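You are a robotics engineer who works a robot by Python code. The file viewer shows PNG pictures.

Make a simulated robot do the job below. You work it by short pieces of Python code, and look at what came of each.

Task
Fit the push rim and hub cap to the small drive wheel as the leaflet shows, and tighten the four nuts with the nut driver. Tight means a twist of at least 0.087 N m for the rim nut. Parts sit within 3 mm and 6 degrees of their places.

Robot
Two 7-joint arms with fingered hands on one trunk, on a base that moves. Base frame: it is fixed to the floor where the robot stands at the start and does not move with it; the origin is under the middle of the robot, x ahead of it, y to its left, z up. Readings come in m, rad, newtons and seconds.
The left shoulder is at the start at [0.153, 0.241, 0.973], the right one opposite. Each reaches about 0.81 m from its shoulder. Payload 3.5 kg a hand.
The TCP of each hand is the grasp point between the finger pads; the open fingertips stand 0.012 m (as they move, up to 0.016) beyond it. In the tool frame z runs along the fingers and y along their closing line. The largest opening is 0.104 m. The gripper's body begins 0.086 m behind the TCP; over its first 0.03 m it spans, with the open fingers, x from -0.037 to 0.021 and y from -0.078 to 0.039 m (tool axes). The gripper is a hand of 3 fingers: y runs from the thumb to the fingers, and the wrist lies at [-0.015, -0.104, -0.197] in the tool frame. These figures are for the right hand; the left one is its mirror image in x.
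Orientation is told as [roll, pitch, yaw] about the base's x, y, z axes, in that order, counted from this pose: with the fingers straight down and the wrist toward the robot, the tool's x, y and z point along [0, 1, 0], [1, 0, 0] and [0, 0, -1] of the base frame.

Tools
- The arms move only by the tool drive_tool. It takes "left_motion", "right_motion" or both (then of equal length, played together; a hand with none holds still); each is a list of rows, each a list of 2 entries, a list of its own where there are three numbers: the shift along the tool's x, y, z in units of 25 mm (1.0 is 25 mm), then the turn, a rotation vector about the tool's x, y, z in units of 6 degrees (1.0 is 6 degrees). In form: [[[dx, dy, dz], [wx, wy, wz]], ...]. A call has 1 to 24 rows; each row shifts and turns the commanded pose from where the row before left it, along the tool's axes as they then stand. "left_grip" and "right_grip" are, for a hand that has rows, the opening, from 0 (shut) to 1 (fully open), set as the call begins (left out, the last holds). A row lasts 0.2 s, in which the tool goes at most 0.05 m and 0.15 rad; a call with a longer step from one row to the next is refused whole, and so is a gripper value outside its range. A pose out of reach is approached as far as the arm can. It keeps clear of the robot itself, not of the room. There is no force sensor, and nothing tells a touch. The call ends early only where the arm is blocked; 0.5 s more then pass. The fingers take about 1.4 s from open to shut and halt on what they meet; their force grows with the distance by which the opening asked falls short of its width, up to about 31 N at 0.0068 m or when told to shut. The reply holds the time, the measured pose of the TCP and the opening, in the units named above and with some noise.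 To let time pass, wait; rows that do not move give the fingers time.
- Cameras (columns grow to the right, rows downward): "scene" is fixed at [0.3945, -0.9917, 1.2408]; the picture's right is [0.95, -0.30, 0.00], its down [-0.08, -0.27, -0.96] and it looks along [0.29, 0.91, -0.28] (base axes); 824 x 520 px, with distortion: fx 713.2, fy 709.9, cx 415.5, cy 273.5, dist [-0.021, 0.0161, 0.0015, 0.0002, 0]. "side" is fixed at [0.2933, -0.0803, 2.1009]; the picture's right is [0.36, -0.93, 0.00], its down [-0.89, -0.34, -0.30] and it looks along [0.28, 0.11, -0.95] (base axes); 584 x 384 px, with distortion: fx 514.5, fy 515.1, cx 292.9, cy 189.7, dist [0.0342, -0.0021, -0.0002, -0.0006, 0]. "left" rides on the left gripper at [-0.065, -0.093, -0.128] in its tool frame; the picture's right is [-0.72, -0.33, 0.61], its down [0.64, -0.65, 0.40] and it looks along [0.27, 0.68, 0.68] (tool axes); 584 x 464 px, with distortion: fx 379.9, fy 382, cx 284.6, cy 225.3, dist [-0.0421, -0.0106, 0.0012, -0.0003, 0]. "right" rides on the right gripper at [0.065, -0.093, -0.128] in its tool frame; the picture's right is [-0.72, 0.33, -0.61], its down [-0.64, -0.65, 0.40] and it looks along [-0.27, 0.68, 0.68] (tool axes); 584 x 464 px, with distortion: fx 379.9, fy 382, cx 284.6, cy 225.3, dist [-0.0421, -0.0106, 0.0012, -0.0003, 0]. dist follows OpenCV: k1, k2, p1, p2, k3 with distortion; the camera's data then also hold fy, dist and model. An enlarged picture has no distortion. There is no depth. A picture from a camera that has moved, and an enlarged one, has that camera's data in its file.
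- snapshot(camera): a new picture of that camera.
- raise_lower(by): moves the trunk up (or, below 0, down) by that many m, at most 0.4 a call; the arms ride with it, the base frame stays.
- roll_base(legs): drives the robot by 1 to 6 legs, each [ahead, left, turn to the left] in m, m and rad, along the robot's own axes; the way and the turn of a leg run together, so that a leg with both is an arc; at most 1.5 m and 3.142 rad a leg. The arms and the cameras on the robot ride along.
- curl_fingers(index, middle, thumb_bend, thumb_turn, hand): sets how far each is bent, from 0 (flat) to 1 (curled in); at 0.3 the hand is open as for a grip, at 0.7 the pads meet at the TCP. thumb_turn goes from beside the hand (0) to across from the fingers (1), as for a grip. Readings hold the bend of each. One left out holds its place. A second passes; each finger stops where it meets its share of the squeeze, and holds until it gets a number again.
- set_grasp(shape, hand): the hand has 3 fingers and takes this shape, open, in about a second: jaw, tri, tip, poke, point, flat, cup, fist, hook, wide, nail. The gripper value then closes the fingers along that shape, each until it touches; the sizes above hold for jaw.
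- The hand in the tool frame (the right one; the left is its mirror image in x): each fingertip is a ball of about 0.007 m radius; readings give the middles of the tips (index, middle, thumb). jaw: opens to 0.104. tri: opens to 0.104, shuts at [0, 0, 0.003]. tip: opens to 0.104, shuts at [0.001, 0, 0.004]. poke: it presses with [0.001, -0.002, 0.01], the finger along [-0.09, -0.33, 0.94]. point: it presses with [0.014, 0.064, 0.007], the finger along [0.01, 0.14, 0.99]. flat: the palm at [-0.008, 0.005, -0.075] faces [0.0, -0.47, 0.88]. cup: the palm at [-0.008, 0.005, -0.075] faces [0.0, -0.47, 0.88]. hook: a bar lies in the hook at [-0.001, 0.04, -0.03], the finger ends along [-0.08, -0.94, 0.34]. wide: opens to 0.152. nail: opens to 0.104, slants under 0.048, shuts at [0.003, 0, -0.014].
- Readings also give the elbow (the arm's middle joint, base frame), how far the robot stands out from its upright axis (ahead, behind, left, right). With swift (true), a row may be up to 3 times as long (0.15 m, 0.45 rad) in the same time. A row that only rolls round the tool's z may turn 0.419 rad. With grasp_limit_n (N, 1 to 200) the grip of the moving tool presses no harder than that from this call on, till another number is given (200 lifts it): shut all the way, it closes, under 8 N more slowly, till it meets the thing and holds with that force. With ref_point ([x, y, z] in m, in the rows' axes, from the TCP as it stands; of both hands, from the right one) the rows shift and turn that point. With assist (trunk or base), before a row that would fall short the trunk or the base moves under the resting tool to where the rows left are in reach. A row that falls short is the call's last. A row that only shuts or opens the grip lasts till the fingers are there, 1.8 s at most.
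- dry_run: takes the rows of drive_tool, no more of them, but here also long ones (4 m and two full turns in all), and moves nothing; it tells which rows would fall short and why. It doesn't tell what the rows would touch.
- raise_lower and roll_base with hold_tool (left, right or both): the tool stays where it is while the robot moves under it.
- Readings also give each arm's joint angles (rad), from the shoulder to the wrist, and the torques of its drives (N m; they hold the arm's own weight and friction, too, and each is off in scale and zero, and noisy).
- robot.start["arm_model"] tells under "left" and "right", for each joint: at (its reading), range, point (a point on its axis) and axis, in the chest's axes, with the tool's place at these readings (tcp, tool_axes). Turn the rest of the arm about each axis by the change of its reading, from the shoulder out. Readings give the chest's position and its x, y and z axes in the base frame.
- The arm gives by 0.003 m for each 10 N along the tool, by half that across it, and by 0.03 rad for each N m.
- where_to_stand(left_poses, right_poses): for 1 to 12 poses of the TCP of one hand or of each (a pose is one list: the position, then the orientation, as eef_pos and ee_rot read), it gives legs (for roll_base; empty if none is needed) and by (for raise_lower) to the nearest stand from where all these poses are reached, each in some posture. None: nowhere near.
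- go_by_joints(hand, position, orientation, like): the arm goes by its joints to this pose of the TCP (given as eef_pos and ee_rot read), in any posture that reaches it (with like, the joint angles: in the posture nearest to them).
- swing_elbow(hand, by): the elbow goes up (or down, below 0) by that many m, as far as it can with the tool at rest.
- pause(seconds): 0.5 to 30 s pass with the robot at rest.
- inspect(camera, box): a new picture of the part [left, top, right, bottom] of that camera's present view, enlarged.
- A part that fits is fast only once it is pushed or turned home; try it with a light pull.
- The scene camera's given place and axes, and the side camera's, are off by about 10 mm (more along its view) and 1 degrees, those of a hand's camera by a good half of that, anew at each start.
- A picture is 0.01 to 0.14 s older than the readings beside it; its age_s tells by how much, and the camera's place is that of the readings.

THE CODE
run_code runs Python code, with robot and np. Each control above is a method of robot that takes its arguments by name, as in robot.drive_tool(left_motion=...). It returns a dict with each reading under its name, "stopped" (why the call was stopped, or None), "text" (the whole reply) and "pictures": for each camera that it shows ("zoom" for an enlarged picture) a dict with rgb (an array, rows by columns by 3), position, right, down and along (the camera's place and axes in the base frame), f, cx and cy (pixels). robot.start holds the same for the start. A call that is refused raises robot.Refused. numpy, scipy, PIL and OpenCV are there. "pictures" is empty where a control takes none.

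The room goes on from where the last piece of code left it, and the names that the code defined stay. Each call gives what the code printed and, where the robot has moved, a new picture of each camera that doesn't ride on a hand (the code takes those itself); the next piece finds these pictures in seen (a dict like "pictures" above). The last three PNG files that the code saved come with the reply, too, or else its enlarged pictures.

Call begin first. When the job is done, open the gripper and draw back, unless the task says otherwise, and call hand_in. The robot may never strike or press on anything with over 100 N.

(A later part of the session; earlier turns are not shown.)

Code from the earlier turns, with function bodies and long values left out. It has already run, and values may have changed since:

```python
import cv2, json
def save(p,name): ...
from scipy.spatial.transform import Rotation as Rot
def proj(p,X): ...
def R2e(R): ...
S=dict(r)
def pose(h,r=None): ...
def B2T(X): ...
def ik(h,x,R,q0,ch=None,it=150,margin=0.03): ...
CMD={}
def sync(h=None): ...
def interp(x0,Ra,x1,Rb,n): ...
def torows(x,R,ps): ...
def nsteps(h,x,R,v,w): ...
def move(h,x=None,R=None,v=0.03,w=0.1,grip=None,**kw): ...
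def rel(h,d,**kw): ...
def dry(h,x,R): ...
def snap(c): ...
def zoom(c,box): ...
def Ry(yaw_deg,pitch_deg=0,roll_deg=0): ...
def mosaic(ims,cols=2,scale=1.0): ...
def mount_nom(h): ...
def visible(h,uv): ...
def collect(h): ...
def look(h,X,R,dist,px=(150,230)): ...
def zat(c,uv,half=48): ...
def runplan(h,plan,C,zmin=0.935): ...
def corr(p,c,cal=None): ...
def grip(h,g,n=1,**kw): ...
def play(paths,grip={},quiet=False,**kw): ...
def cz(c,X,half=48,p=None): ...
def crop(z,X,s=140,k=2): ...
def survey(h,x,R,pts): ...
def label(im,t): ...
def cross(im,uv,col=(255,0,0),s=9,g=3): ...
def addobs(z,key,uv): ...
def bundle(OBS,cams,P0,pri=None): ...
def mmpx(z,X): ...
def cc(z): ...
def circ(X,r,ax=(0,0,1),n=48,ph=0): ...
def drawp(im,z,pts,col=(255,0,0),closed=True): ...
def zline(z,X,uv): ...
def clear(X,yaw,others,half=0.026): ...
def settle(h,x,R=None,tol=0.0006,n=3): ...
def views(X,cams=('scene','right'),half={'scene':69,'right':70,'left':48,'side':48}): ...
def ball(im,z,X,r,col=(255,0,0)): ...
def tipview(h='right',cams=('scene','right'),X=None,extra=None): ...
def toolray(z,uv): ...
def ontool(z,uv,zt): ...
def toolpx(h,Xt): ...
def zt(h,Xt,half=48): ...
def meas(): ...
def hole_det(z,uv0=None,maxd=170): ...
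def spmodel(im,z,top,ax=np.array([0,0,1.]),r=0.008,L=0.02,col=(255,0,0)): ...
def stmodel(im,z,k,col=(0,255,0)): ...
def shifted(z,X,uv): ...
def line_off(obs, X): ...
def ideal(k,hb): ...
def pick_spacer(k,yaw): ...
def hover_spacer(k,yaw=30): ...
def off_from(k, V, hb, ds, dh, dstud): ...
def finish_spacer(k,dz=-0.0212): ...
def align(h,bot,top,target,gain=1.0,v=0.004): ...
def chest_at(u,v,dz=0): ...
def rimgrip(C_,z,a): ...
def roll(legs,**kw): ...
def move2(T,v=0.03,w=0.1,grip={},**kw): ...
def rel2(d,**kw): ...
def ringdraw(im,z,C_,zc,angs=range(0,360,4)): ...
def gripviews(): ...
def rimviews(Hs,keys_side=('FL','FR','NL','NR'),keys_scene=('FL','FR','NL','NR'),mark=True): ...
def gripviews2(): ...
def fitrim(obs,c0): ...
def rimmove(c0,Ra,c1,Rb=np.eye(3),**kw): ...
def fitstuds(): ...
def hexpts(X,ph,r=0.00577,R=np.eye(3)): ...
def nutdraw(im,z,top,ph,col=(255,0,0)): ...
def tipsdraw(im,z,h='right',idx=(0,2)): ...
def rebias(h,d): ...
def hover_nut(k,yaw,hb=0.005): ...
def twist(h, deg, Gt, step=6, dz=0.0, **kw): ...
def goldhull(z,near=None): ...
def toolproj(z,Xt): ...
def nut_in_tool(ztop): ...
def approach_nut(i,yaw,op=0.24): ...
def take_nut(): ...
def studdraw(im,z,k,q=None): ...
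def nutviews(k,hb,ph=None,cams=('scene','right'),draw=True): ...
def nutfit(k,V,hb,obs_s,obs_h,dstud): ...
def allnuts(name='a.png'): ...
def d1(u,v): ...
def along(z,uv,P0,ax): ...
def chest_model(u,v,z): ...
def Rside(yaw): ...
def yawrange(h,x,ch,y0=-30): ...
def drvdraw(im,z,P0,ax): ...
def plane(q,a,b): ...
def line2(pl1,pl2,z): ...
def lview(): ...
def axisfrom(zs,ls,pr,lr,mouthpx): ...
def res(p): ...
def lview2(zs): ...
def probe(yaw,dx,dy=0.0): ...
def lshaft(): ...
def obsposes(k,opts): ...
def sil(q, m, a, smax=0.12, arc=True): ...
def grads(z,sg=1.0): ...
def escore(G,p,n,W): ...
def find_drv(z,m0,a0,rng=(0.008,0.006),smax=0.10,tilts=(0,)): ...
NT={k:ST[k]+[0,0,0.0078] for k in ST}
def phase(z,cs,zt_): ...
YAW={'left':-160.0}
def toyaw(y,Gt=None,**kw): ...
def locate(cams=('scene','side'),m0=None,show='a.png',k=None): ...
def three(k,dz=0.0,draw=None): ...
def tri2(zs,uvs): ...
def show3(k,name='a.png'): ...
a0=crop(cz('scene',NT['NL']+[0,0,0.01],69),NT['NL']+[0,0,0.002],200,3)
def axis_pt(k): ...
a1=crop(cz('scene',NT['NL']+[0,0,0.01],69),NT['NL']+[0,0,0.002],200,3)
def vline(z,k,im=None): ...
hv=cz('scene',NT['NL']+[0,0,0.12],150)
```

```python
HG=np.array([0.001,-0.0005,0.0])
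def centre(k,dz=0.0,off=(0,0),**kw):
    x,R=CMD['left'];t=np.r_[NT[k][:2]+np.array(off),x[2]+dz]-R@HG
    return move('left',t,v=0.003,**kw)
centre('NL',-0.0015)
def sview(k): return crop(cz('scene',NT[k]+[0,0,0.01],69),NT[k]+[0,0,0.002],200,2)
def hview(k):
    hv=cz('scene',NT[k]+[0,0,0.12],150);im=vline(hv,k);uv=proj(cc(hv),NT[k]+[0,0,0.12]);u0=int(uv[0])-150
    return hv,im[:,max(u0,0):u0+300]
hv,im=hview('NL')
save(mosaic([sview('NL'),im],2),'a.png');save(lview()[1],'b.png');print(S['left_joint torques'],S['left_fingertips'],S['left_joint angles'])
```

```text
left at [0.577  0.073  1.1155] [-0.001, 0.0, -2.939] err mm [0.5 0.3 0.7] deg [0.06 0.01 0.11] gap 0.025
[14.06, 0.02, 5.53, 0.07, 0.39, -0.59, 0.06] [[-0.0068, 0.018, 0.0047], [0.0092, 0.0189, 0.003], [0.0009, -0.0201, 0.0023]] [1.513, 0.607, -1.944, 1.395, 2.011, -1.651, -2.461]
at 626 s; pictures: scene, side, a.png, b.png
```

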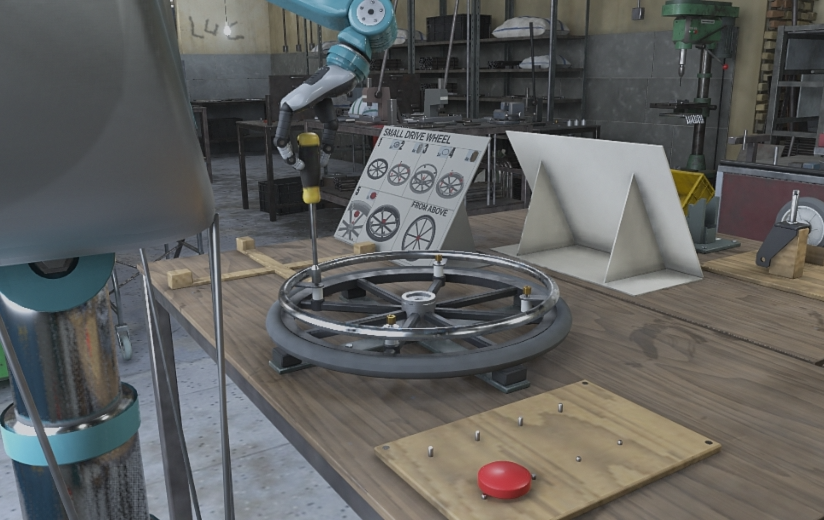

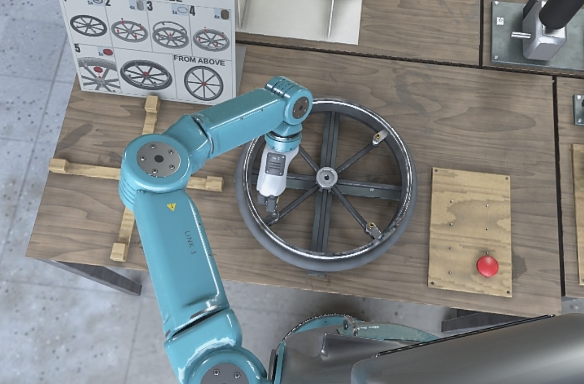

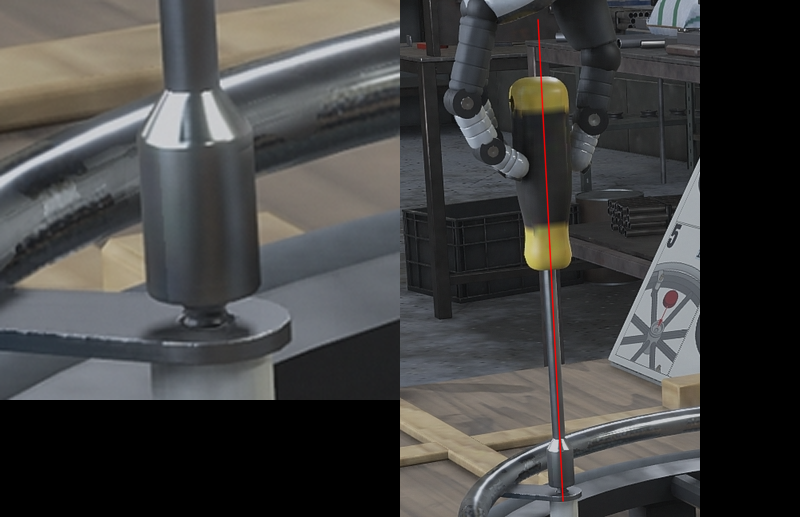

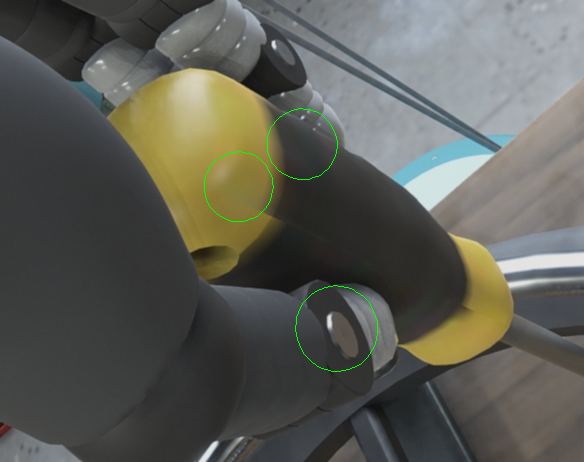

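```python
s0=sview('NL')
rel('left',[0,0,-0.002],v=0.002);print(S['left_joint torques'])
s1=sview('NL')
grip('left',0.30,n=3);print(S['left_finger_gap'],S['left_fingertips'],S['left_bend'])
s2=sview('NL');hv,im=hview('NL')
save(mosaic([s0,s1,s2,im],4),'a.png');save(lview()[1],'b.png')
```

```text
left at [0.5767 0.0725 1.1143] [-0.001, 0.0, -2.939] err mm [ 0.2 -0.2  1.5] deg [0.06 0.01 0.11] gap 0.025
[12.78, -0.58, 5.2, -0.16, 0.31, -0.56, 0.03]
0.0323 [[-0.0078, 0.0221, 0.0035], [0.0088, 0.0226, 0.0027], [-0.0002, -0.0221, 0.0034]] [0.59, 0.58, 0.58, 1.0]
at 627 s; pictures: scene, side, a.png, b.png
```

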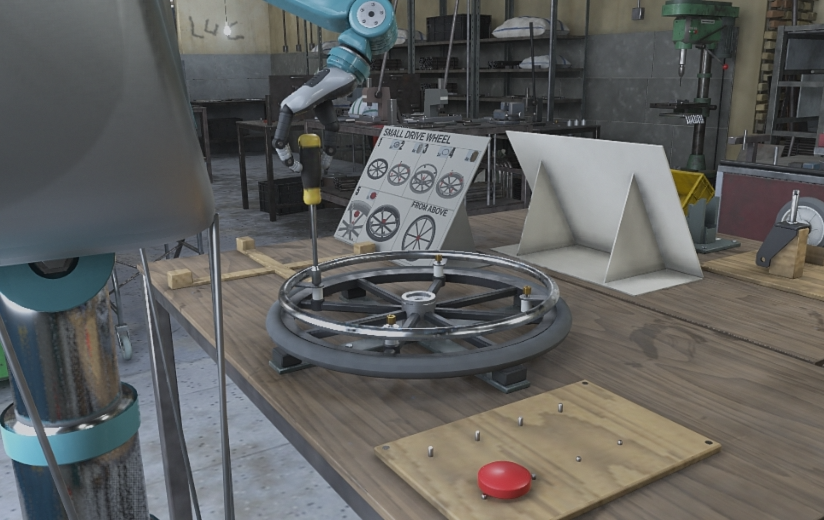

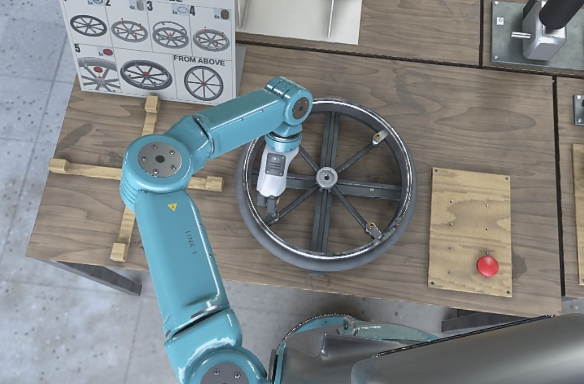

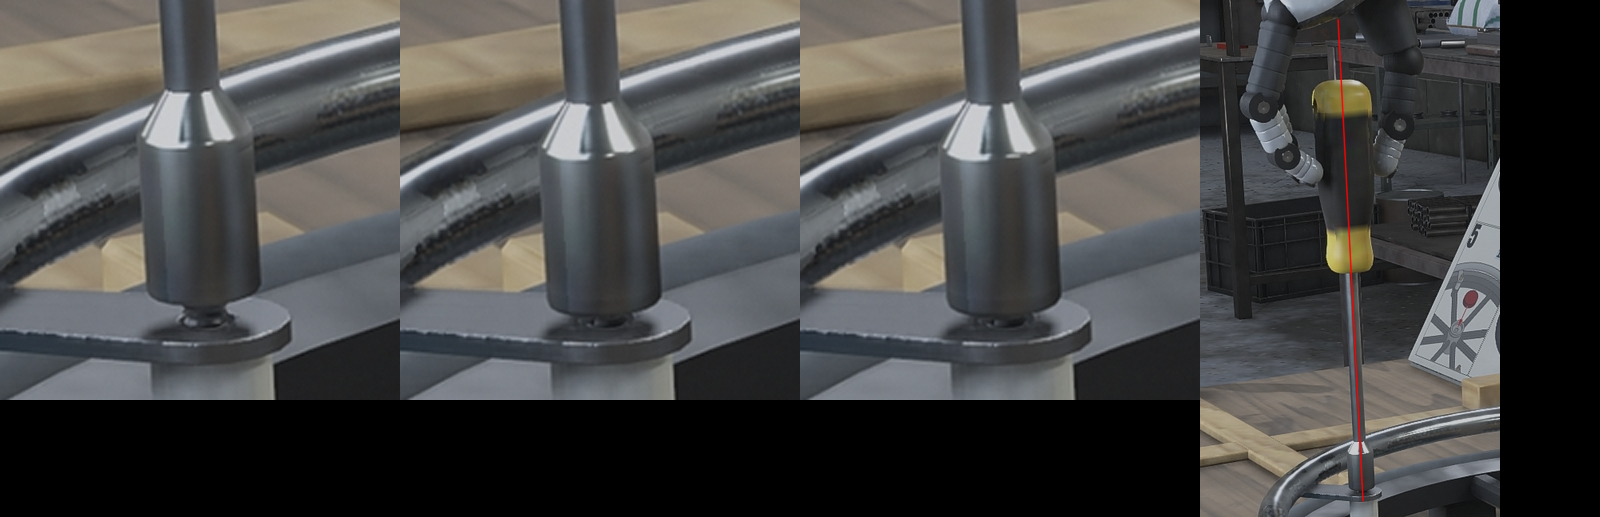

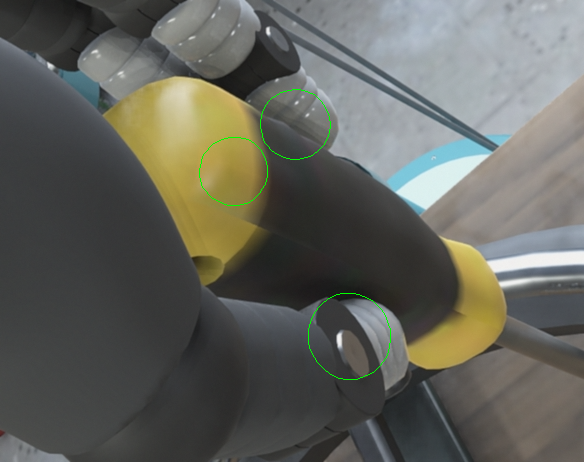

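```python
grip('left',0.40,n=4);print(S['left_finger_gap'],S['left_fingertips'],S['left_bend'])
s2=sview('NL');hv,im=hview('NL')
save(mosaic([s2,im,lview()[1]],3),'a.png')
```

```text
0.0417 [[-0.008, 0.028, 0.0045], [0.0092, 0.0281, 0.0028], [-0.0004, -0.0273, 0.0027]] [0.54, 0.54, 0.54, 1.0]
at 629 s; pictures: scene, side, a.png
```

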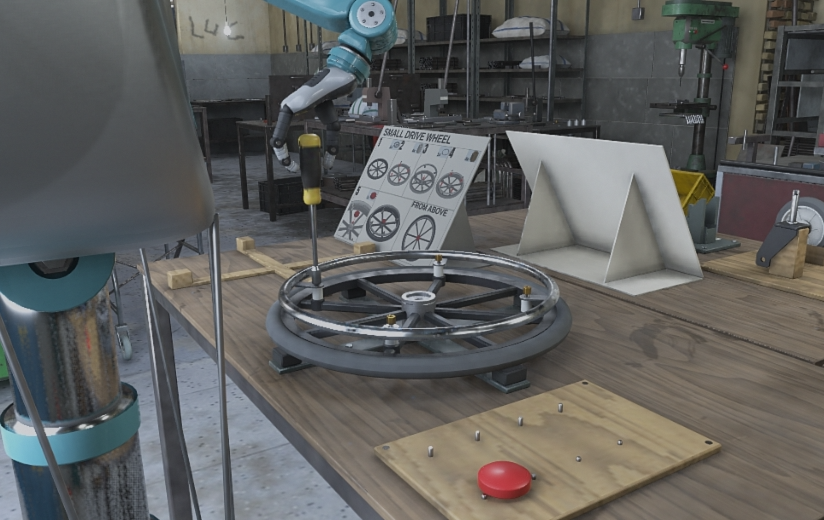

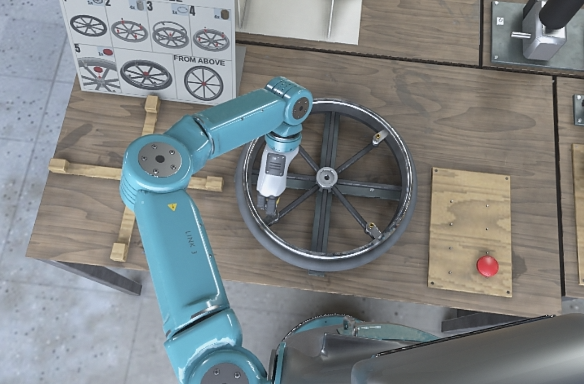

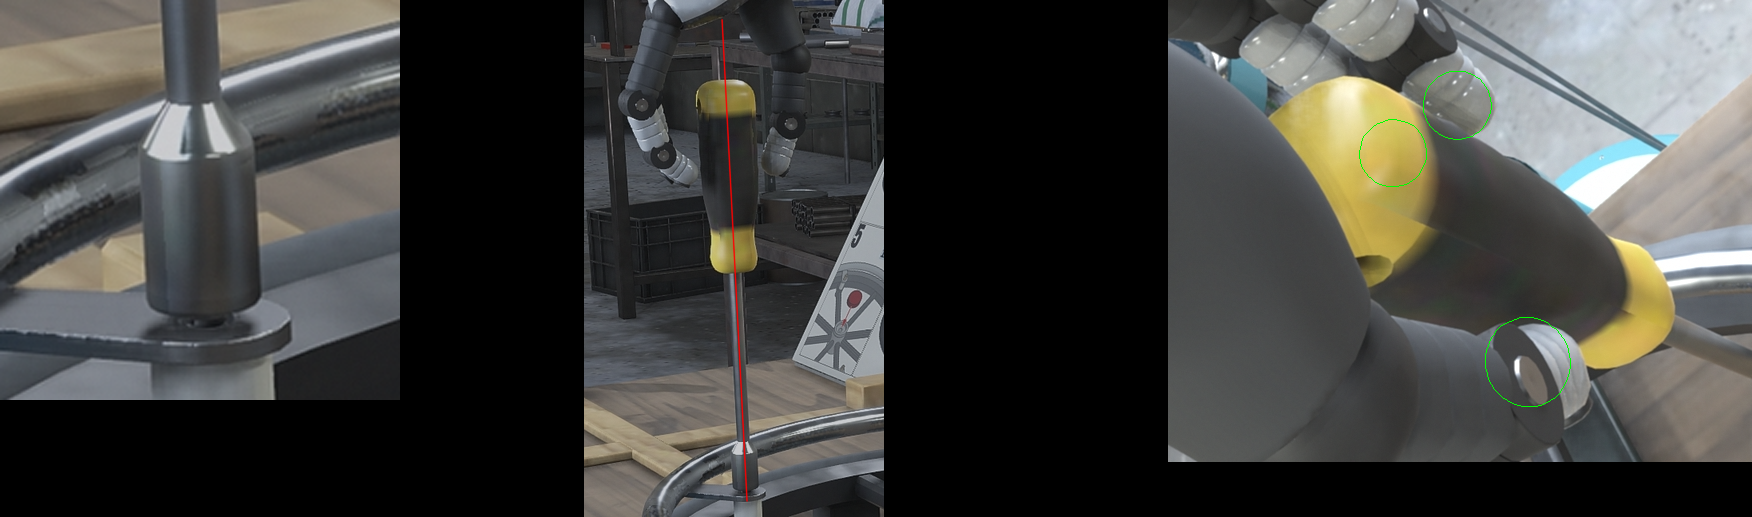

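```python
def yaw_axis(k,y,step=8,dz=0.0,**kw):
    r=twist('left',YAW['left']-y,HG+[0,0,0.19],step=step,dz=dz,**kw);YAW['left']=y;return r
grip('left',0.62,n=3)
yaw_axis('NL',-60)
hv,im1=hview('NL');l1=lview()[1]
yaw_axis('NL',60)
hv,im=hview('NL')
save(mosaic([im1,l1,im,lview()[1]],2),'a.png');print(S['left_joint angles'])
```

```text
left at [0.5771 0.0716 1.1135] [-0.001, 0.001, -0.799] err mm [0.3 0.9 0.7] deg [0.   0.08 0.22] gap 0.0618
left at [0.5781 0.0726 1.1138] [0.0, 0.001, 1.296] err mm [-0.2  0.6  1. ] deg [-0.06  0.02  0.26] gap 0.0618
[1.22, 0.77, -1.658, 2.126, 0.747, -1.92, 2.403]
at 637 s; pictures: scene, side, a.png
```

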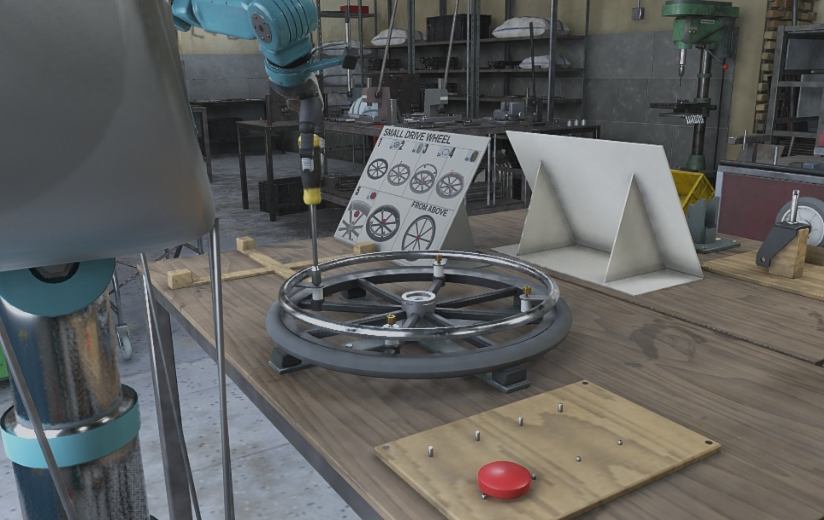

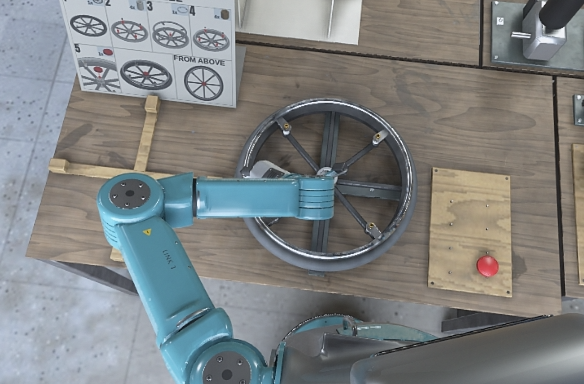

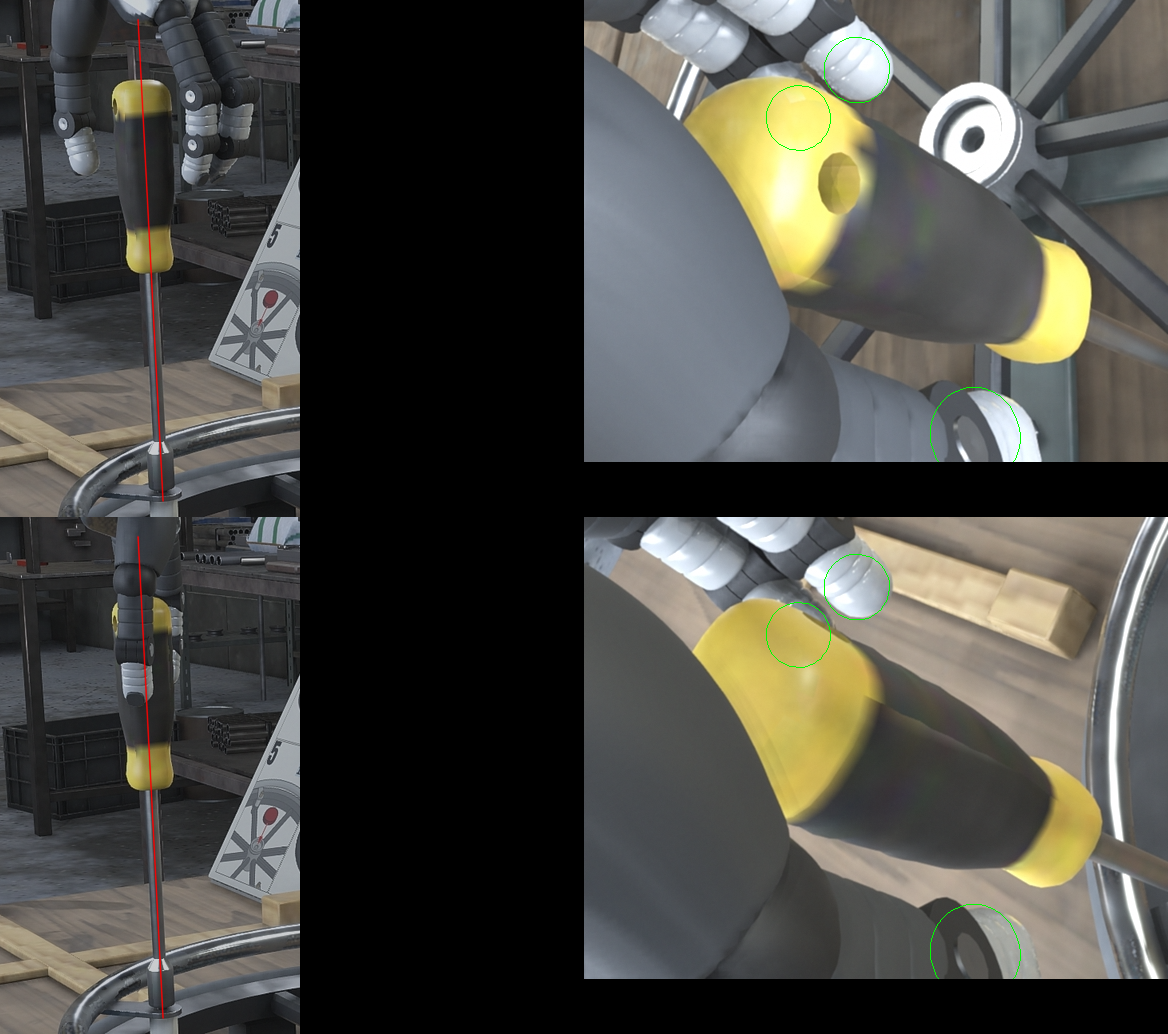

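```python
def close(F=8,n=1):
    grip('left',0.36,n=2,grasp_limit_n=F);grip('left',0.0,n=n,grasp_limit_n=F);return S['left_finger_gap']
print(close(8),S['left_fingertips'],S['time_s'])
hv,im1=hview('NL');l1=lview()[1]
yaw_axis('NL',-60);print(S['left_fingertips'],S['left_joint torques'])
hv,im=hview('NL')
save(mosaic([im1,l1,im,lview()[1]],2),'a.png');save(sview('NL'),'b.png')
```

```text
0.0297 [[-0.0078, 0.0219, 0.0039], [0.0091, 0.0206, 0.0037], [-0.0001, -0.0237, 0.0032]] 640.0
left at [0.578  0.0709 1.1131] [0.003, -0.003, -0.803] err mm [1.2 0.2 0.3] deg [-0.   -0.24 -0.01] gap 0.0287
[[-0.0089, 0.0217, 0.0039], [0.0075, 0.0194, 0.0041], [0.0002, -0.0221, 0.0025]] [8.05, -0.09, 5.67, 0.88, 0.14, 0.24, -0.01]
at 643 s; pictures: scene, side, a.png, b.png
```

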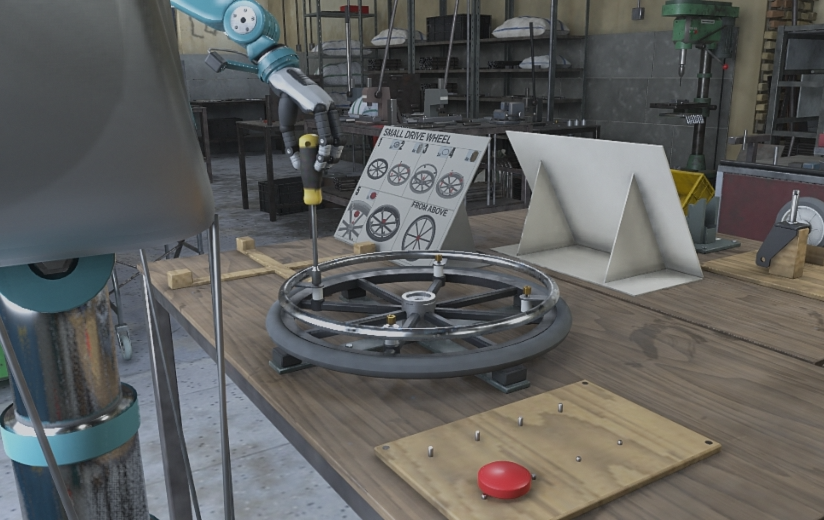

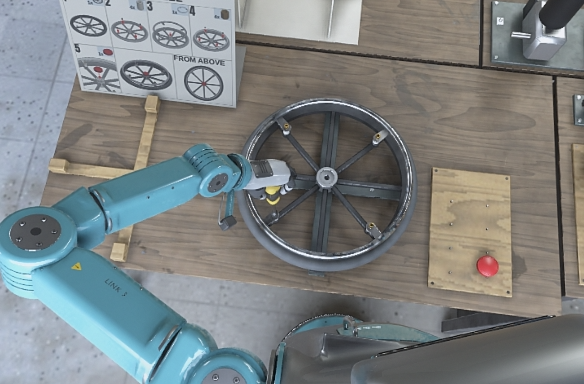

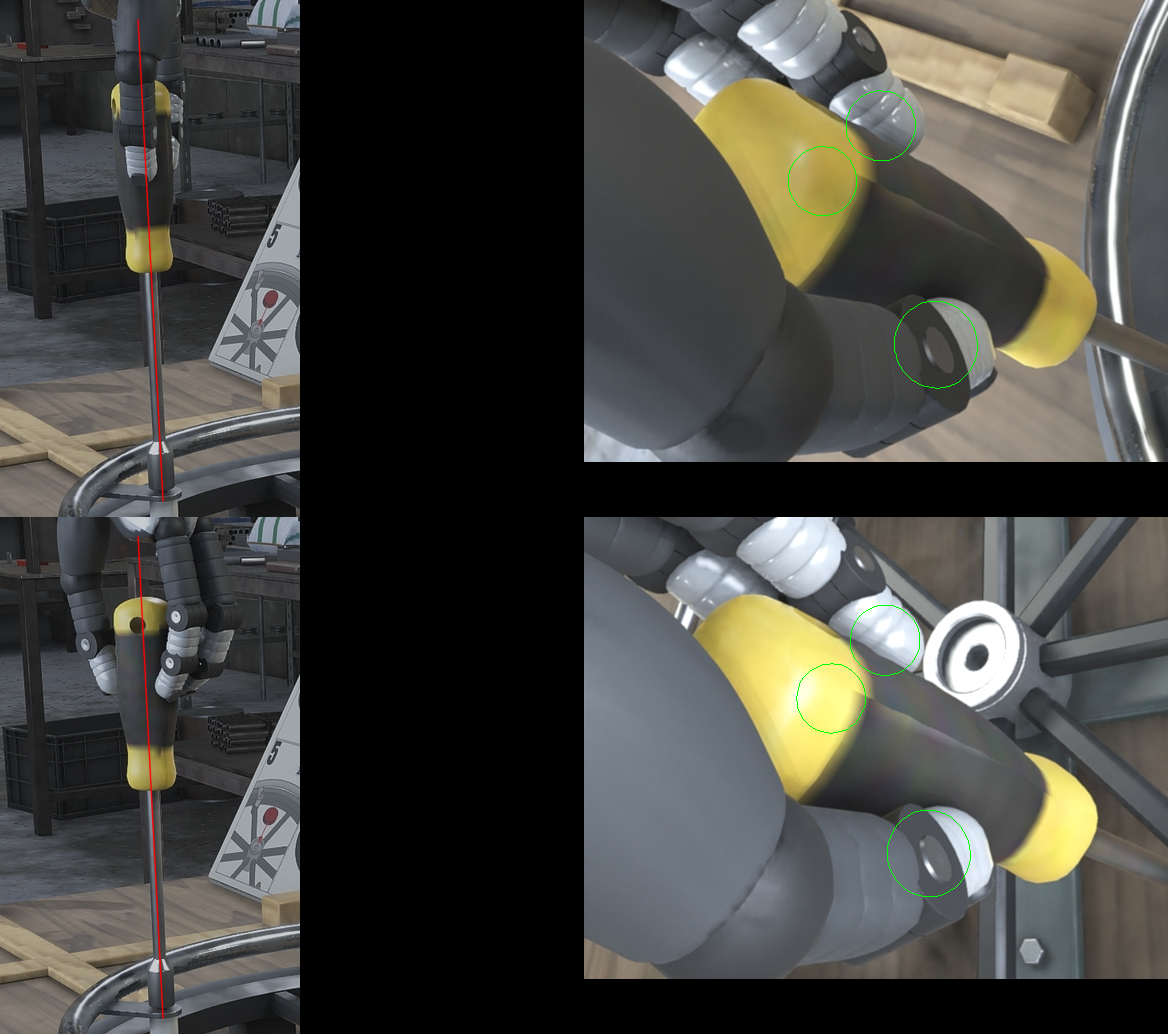

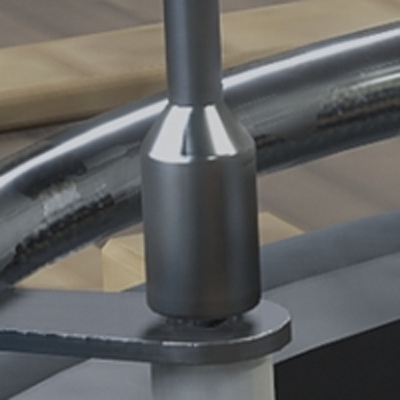

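```python
def ymask(im):
    h=cv2.cvtColor(im,cv2.COLOR_RGB2HSV);return ((h[...,0]>=19)&(h[...,0]<=34)&(h[...,1]>110)&(h[...,2]>110)).astype(np.uint8)
def collar():
    z=zt('left',[0,0,0.0],120);m=cv2.morphologyEx(ymask(z['rgb']),cv2.MORPH_OPEN,np.ones((5,5),np.uint8))
    n,lab,st,ce=cv2.connectedComponentsWithStats(m);c=[(st[i,4],ce[i]) for i in range(1,n) if ce[i][0]>340 and ce[i][1]>180 and st[i,4]>1200]
    if not c: return None,z
    return max(c,key=lambda t:t[0])[1],z
def tq(n=4):
    T=[]
    for i in range(n):
        r=robot.drive_tool(left_motion=[[[0,0,0],[0,0,0]]]) if i else S
        T.append(r['left_joint torques'])
    return np.mean(T,0)
TURN={'NL':160.0,'FL':0.0,'FR':0.0,'NR':0.0}
LOG=[]
def turn_to(k,y,chunk=90,lim=0.13):
    while YAW['left']>y+1e-6:
        y1=max(y,YAW['left']-chunk);d=YAW['left']-y1
        yaw_axis(k,y1,quiet=True);TURN[k]+=d
        t=S['left_joint torques'];print('  yaw',y1,'turned',TURN[k],'j7',t[6],'gap',S['left_finger_gap'],'tips x',[p[0] for p in S['left_fingertips']])
        if abs(t[6])>lim or not 0.019<S['left_finger_gap']<0.035: return False
    return True
def back(k,y):
    grip('left',0.36,n=2);grip('left',0.62,n=2)
    yaw_axis(k,y,quiet=True)
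    c,z=collar();print('back to',y,'collar',None if c is None else c.round(0),'t',S['time_s']);LOG.append(z)
    return c is not None and np.linalg.norm(c-np.array([470,305]))<22
ok=turn_to('NL',-210)
for i in range(2):
    if not ok:break
    ok=back('NL',60)
    if not ok:break
    print('gap',close(8));ok=turn_to('NL',-210)
print(ok,S['left_joint angles'])
hv,im=hview('NL')
save(mosaic([sview('NL'),im,lview()[1]],3),'a.png')
```

```text
yaw -150 turned 250.0 j7 0.07 gap 0.0271 tips x [-0.0101, 0.0094, 0.0002]
  yaw -210 turned 310.0 j7 -0.01 gap 0.0274 tips x [-0.0092, 0.0094, 0.0002]
back to 60 collar [479. 316.] t 658.5
gap 0.0249
  yaw -30 turned 400.0 j7 0.08 gap 0.0241 tips x [-0.0088, 0.0098, -0.0005]
  yaw -120 turned 490.0 j7 0.11 gap 0.0252 tips x [-0.0079, 0.01, -0.0005]
  yaw -210 turned 580.0 j7 0.03 gap 0.0252 tips x [-0.0079, 0.01, -0.0005]
back to 60 collar [485. 313.] t 680.3
gap 0.0289
  yaw -30 turned 670.0 j7 0.05 gap 0.0267 tips x [-0.0096, 0.0087, 0.0]
  yaw -120 turned 760.0 j7 0.1 gap 0.0266 tips x [-0.0096, 0.0087, 0.0]
  yaw -210 turned 850.0 j7 0.08 gap 0.0283 tips x [-0.0096, 0.0094, -0.0006]
True [1.513, 0.539, -1.965, 1.47, 1.81, -1.733, -2.756]
at 693 s; pictures: scene, side, a.png
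```

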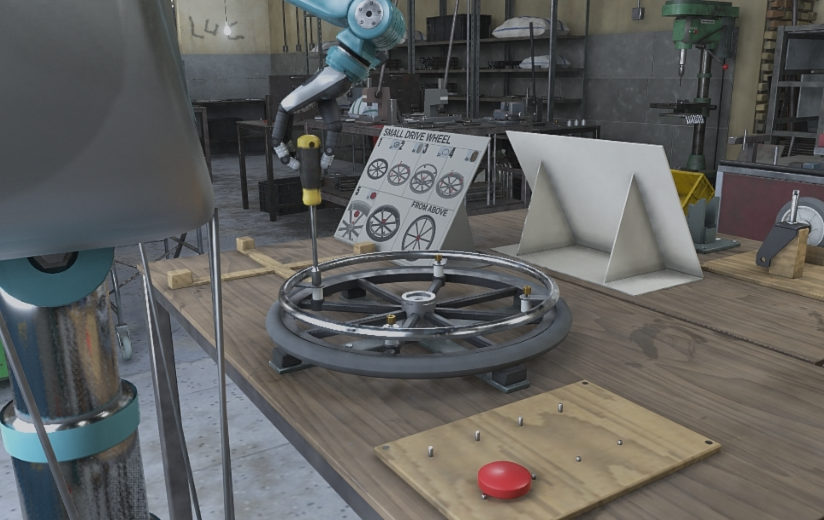

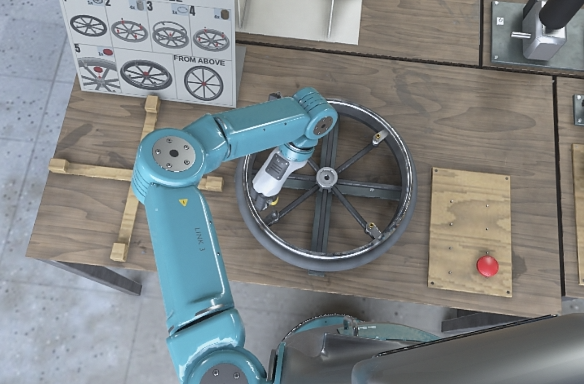

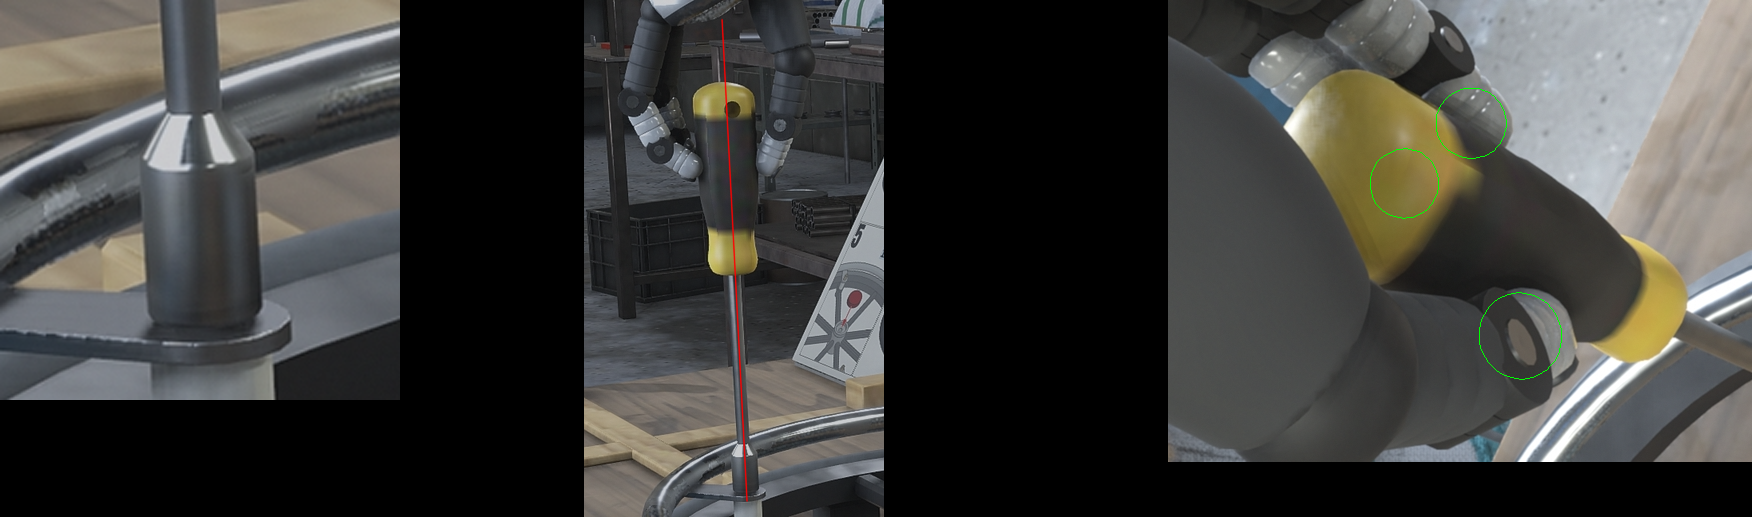

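```python
def turn_to(k,y,chunk=90,lo=-0.06,hi=0.2,vb=True):
    out=[]
    while YAW['left']>y+1e-6:
        y1=max(y,YAW['left']-chunk);d=YAW['left']-y1
        yaw_axis(k,y1,quiet=True);TURN[k]+=d
        t=S['left_joint torques'];out.append((y1,t[6],S['left_finger_gap']))
        if not lo<t[6]<hi or not 0.019<S['left_finger_gap']<0.035: print('  halt',TURN[k],out);return False
    print('  turned',TURN[k],out);return True
def back(k,y):
    grip('left',0.36,n=2);grip('left',0.62,n=2)
    yaw_axis(k,y,quiet=True)
    c,z=collar();print('back to',y,'collar',None if c is None else c.round(0),'t',S['time_s']);LOG.append(z)
    return c is not None and np.linalg.norm(c-np.array([478,311]))<22
for i in range(2):
    ok=back('NL',60)
    if not ok:break
    print('gap',close(8));ok=turn_to('NL',-210)
    if not ok:break
print(ok,S['left_joint angles'],S['chest position'])
hv,im=hview('NL')
save(mosaic([sview('NL'),im,lview()[1]],3),'a.png')
```

```text
back to 60 collar [483. 311.] t 703.4
gap 0.0272
  turned 1120.0 [(-30, 0.06, 0.0243), (-120, 0.1, 0.0246), (-210, 0.0, 0.0251)]
back to 60 collar [484. 323.] t 725.5
gap 0.0309
  turned 1390.0 [(-30, 0.01, 0.0296), (-120, 0.02, 0.0299), (-210, -0.04, 0.029)]
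True [1.513, 0.532, -1.979, 1.464, 1.812, -1.719, -2.758] [0.2709, -0.259, 1.4618]
at 737 s; pictures: scene, side, a.png
```

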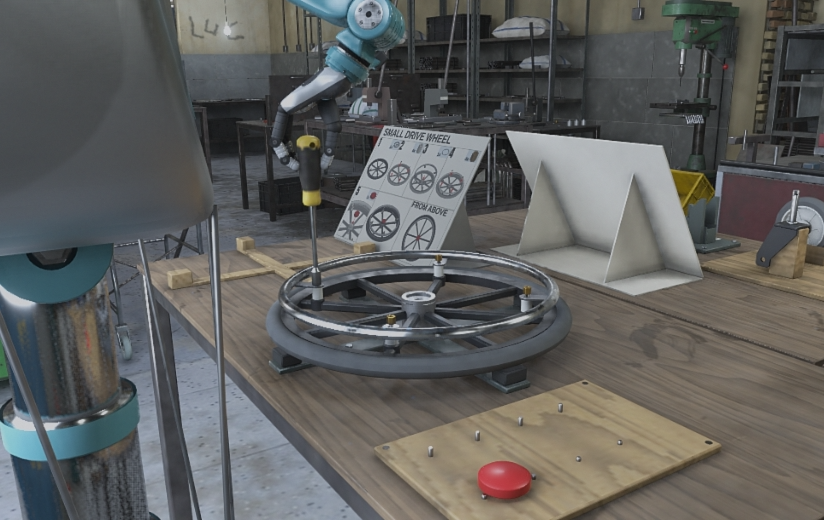

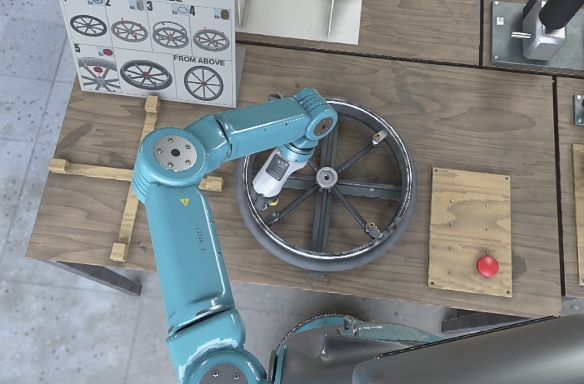

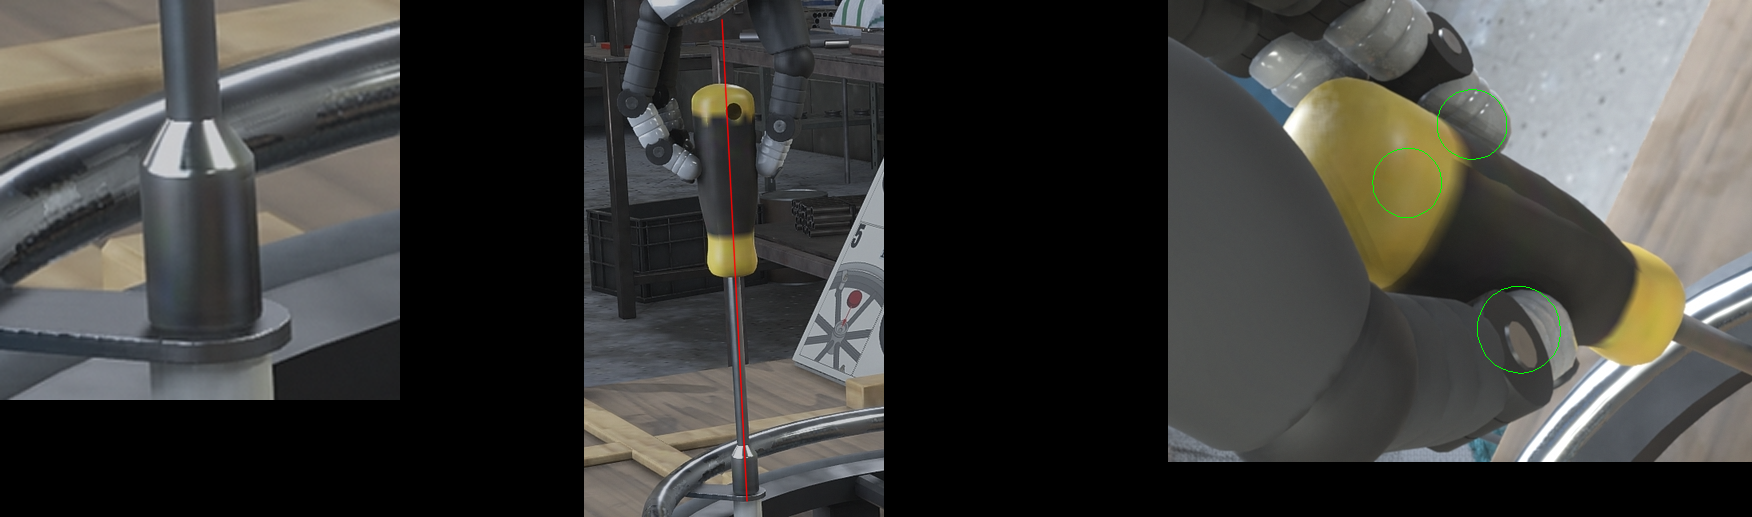

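```python
def fine(k,y,chunk=30,lo=-0.10,ims=None):
    while YAW['left']>y+1e-6:
        y1=max(y,YAW['left']-chunk);d=YAW['left']-y1
        yaw_axis(k,y1,quiet=True,step=5);TURN[k]+=d
        t=tq(3);e=np.degrees(Rot.from_matrix(pose('left')[1]@CMD['left'][1].T).as_rotvec())
        print('  yaw',y1,'turned',TURN[k],'tq',t[4:].round(3),'gap',S['left_finger_gap'],'tips',[tuple(p[:2]) for p in S['left_fingertips']],'err',e.round(2))
        if ims is not None: ims.append(label(cv2.resize(zt('left',[0,0,0.0],120)['rgb'],None,fx=0.5,fy=0.5,interpolation=cv2.INTER_AREA),str(y1)))
        if t[6]<lo or not 0.019<S['left_finger_gap']<0.035: return False
    return True
ok=back('NL',60);assert ok
print('gap',close(9));ims=[label(cv2.resize(zt('left',[0,0,0.0],120)['rgb'],None,fx=0.5,fy=0.5,interpolation=cv2.INTER_AREA),'start')]
ok=fine('NL',-210,ims=ims);print(ok)
save(mosaic(ims,5),'a.png')
```

```text
back to 60 collar [481. 317.] t 747.0
gap 0.0231
  yaw 30 turned 1420.0 tq [-0.467 -0.217  0.043] gap 0.0231 tips [(-0.0089, 0.0181), (0.0093, 0.0181), (0.0005, -0.0202)] err [ 0.08 -0.   -0.34]
  yaw 0 turned 1450.0 tq [-0.373  0.07   0.007] gap 0.0232 tips [(-0.0079, 0.018), (0.0093, 0.0181), (-0.0009, -0.0205)] err [-0.08  0.1  -0.08]
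  yaw -30 turned 1480.0 tq [-0.13  0.28  0.03] gap 0.0232 tips [(-0.0079, 0.018), (0.0093, 0.0181), (-0.0006, -0.021)] err [-0.31  0.15 -0.16]
  yaw -60 turned 1510.0 tq [0.113 0.44  0.027] gap 0.0232 tips [(-0.0079, 0.018), (0.0093, 0.0181), (-0.0006, -0.021)] err [-0.45 -0.19 -0.01]
  yaw -90 turned 1540.0 tq [0.267 0.077 0.06 ] gap 0.0229 tips [(-0.0089, 0.0178), (0.0093, 0.0181), (0.0007, -0.0205)] err [-0.43  0.07 -0.32]
  yaw -120 turned 1570.0 tq [ 0.317 -0.11  -0.013] gap 0.0233 tips [(-0.0089, 0.0178), (0.0093, 0.0181), (-0.001, -0.0207)] err [-0.31 -0.03 -0.11]
  yaw -150 turned 1600.0 tq [ 0.157 -0.133  0.043] gap 0.0228 tips [(-0.0089, 0.0178), (0.0091, 0.0195), (0.0011, -0.0204)] err [-0.32  0.17 -0.02]
  yaw -180 turned 1630.0 tq [ 0.103 -0.243  0.007] gap 0.0235 tips [(-0.0089, 0.0178), (0.009, 0.0182), (-0.0002, -0.0209)] err [-0.25 -0.18 -0.22]
  yaw -210 turned 1660.0 tq [ 0.153 -0.493  0.02 ] gap 0.0235 tips [(-0.0089, 0.0178), (0.009, 0.0182), (-0.0002, -0.0209)] err [-0.16 -0.13 -0.13]
True
at 771 s; pictures: scene, side, a.png
```

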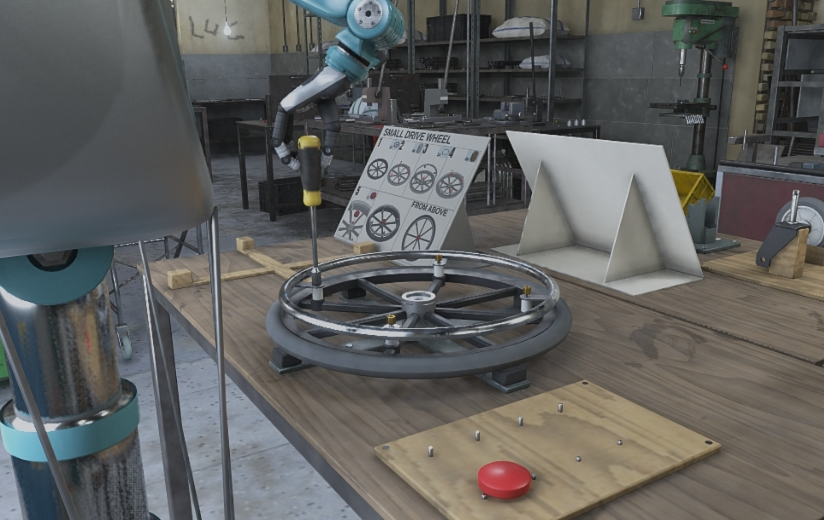

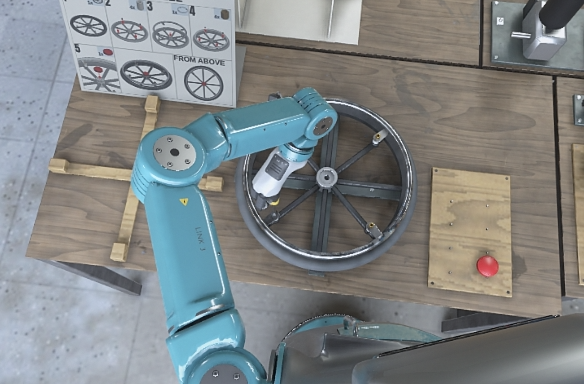

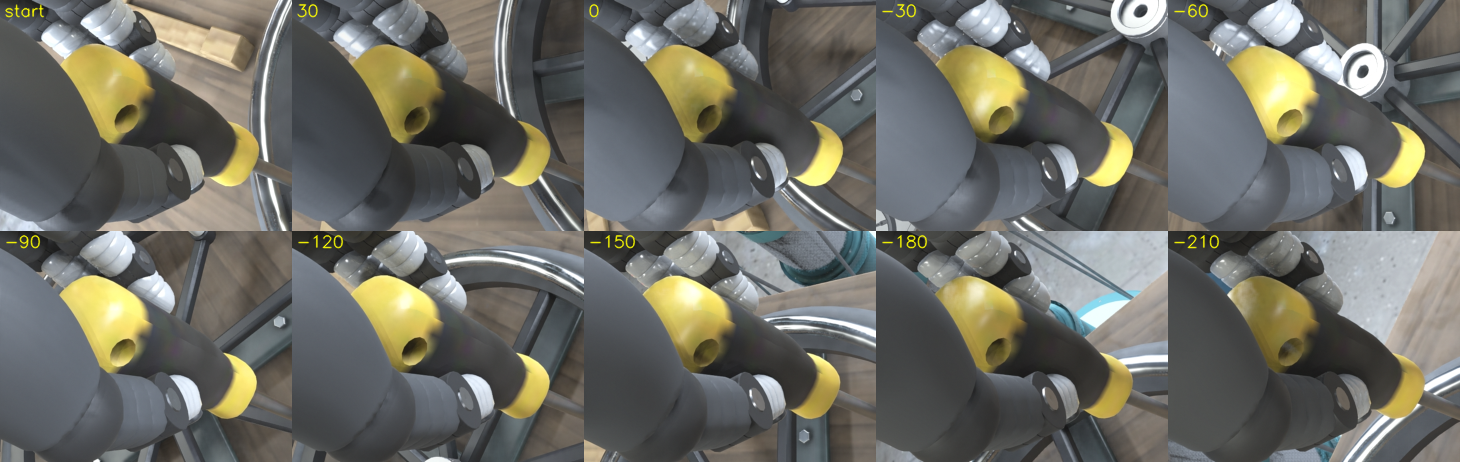

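```python
def lim_(t): return label(cv2.resize(zt('left',[0,0,0.0],120)['rgb'],None,fx=0.5,fy=0.5,interpolation=cv2.INTER_AREA),t)
ok=back('NL',-30);assert ok
print('gap',close(9));ims=[lim_('start')]
ok=fine('NL',-210,chunk=20,ims=ims,lo=-0.07);print(ok)
save(mosaic(ims,5),'a.png')
```

```text
back to -30 collar [482. 309.] t 778.3
gap 0.0253
  yaw -50 turned 1680.0 tq [0.007 0.62  0.03 ] gap 0.0242 tips [(-0.0092, 0.0199), (0.0087, 0.0178), (-0.0016, -0.0211)] err [-0.32 -0.05 -0.04]
  yaw -70 turned 1700.0 tq [0.373 0.527 0.047] gap 0.0249 tips [(-0.0088, 0.02), (0.0079, 0.0179), (0.0001, -0.0213)] err [-0.54 -0.02  0.08]
  yaw -90 turned 1720.0 tq [0.343 0.04  0.017] gap 0.0249 tips [(-0.0088, 0.02), (0.0079, 0.0179), (0.0001, -0.0213)] err [-0.43 -0.17  0.14]
  yaw -110 turned 1740.0 tq [ 0.383 -0.18  -0.003] gap 0.0248 tips [(-0.0088, 0.02), (0.0079, 0.0179), (0.0001, -0.0213)] err [-0.13 -0.16  0.14]
  yaw -130 turned 1760.0 tq [ 0.277 -0.443 -0.093] gap 0.0233 tips [(-0.0096, 0.0202), (0.0093, 0.017), (-0.0031, -0.0208)] err [-0.28 -0.18  0.15]
False
at 791 s; pictures: scene, side, a.png
```

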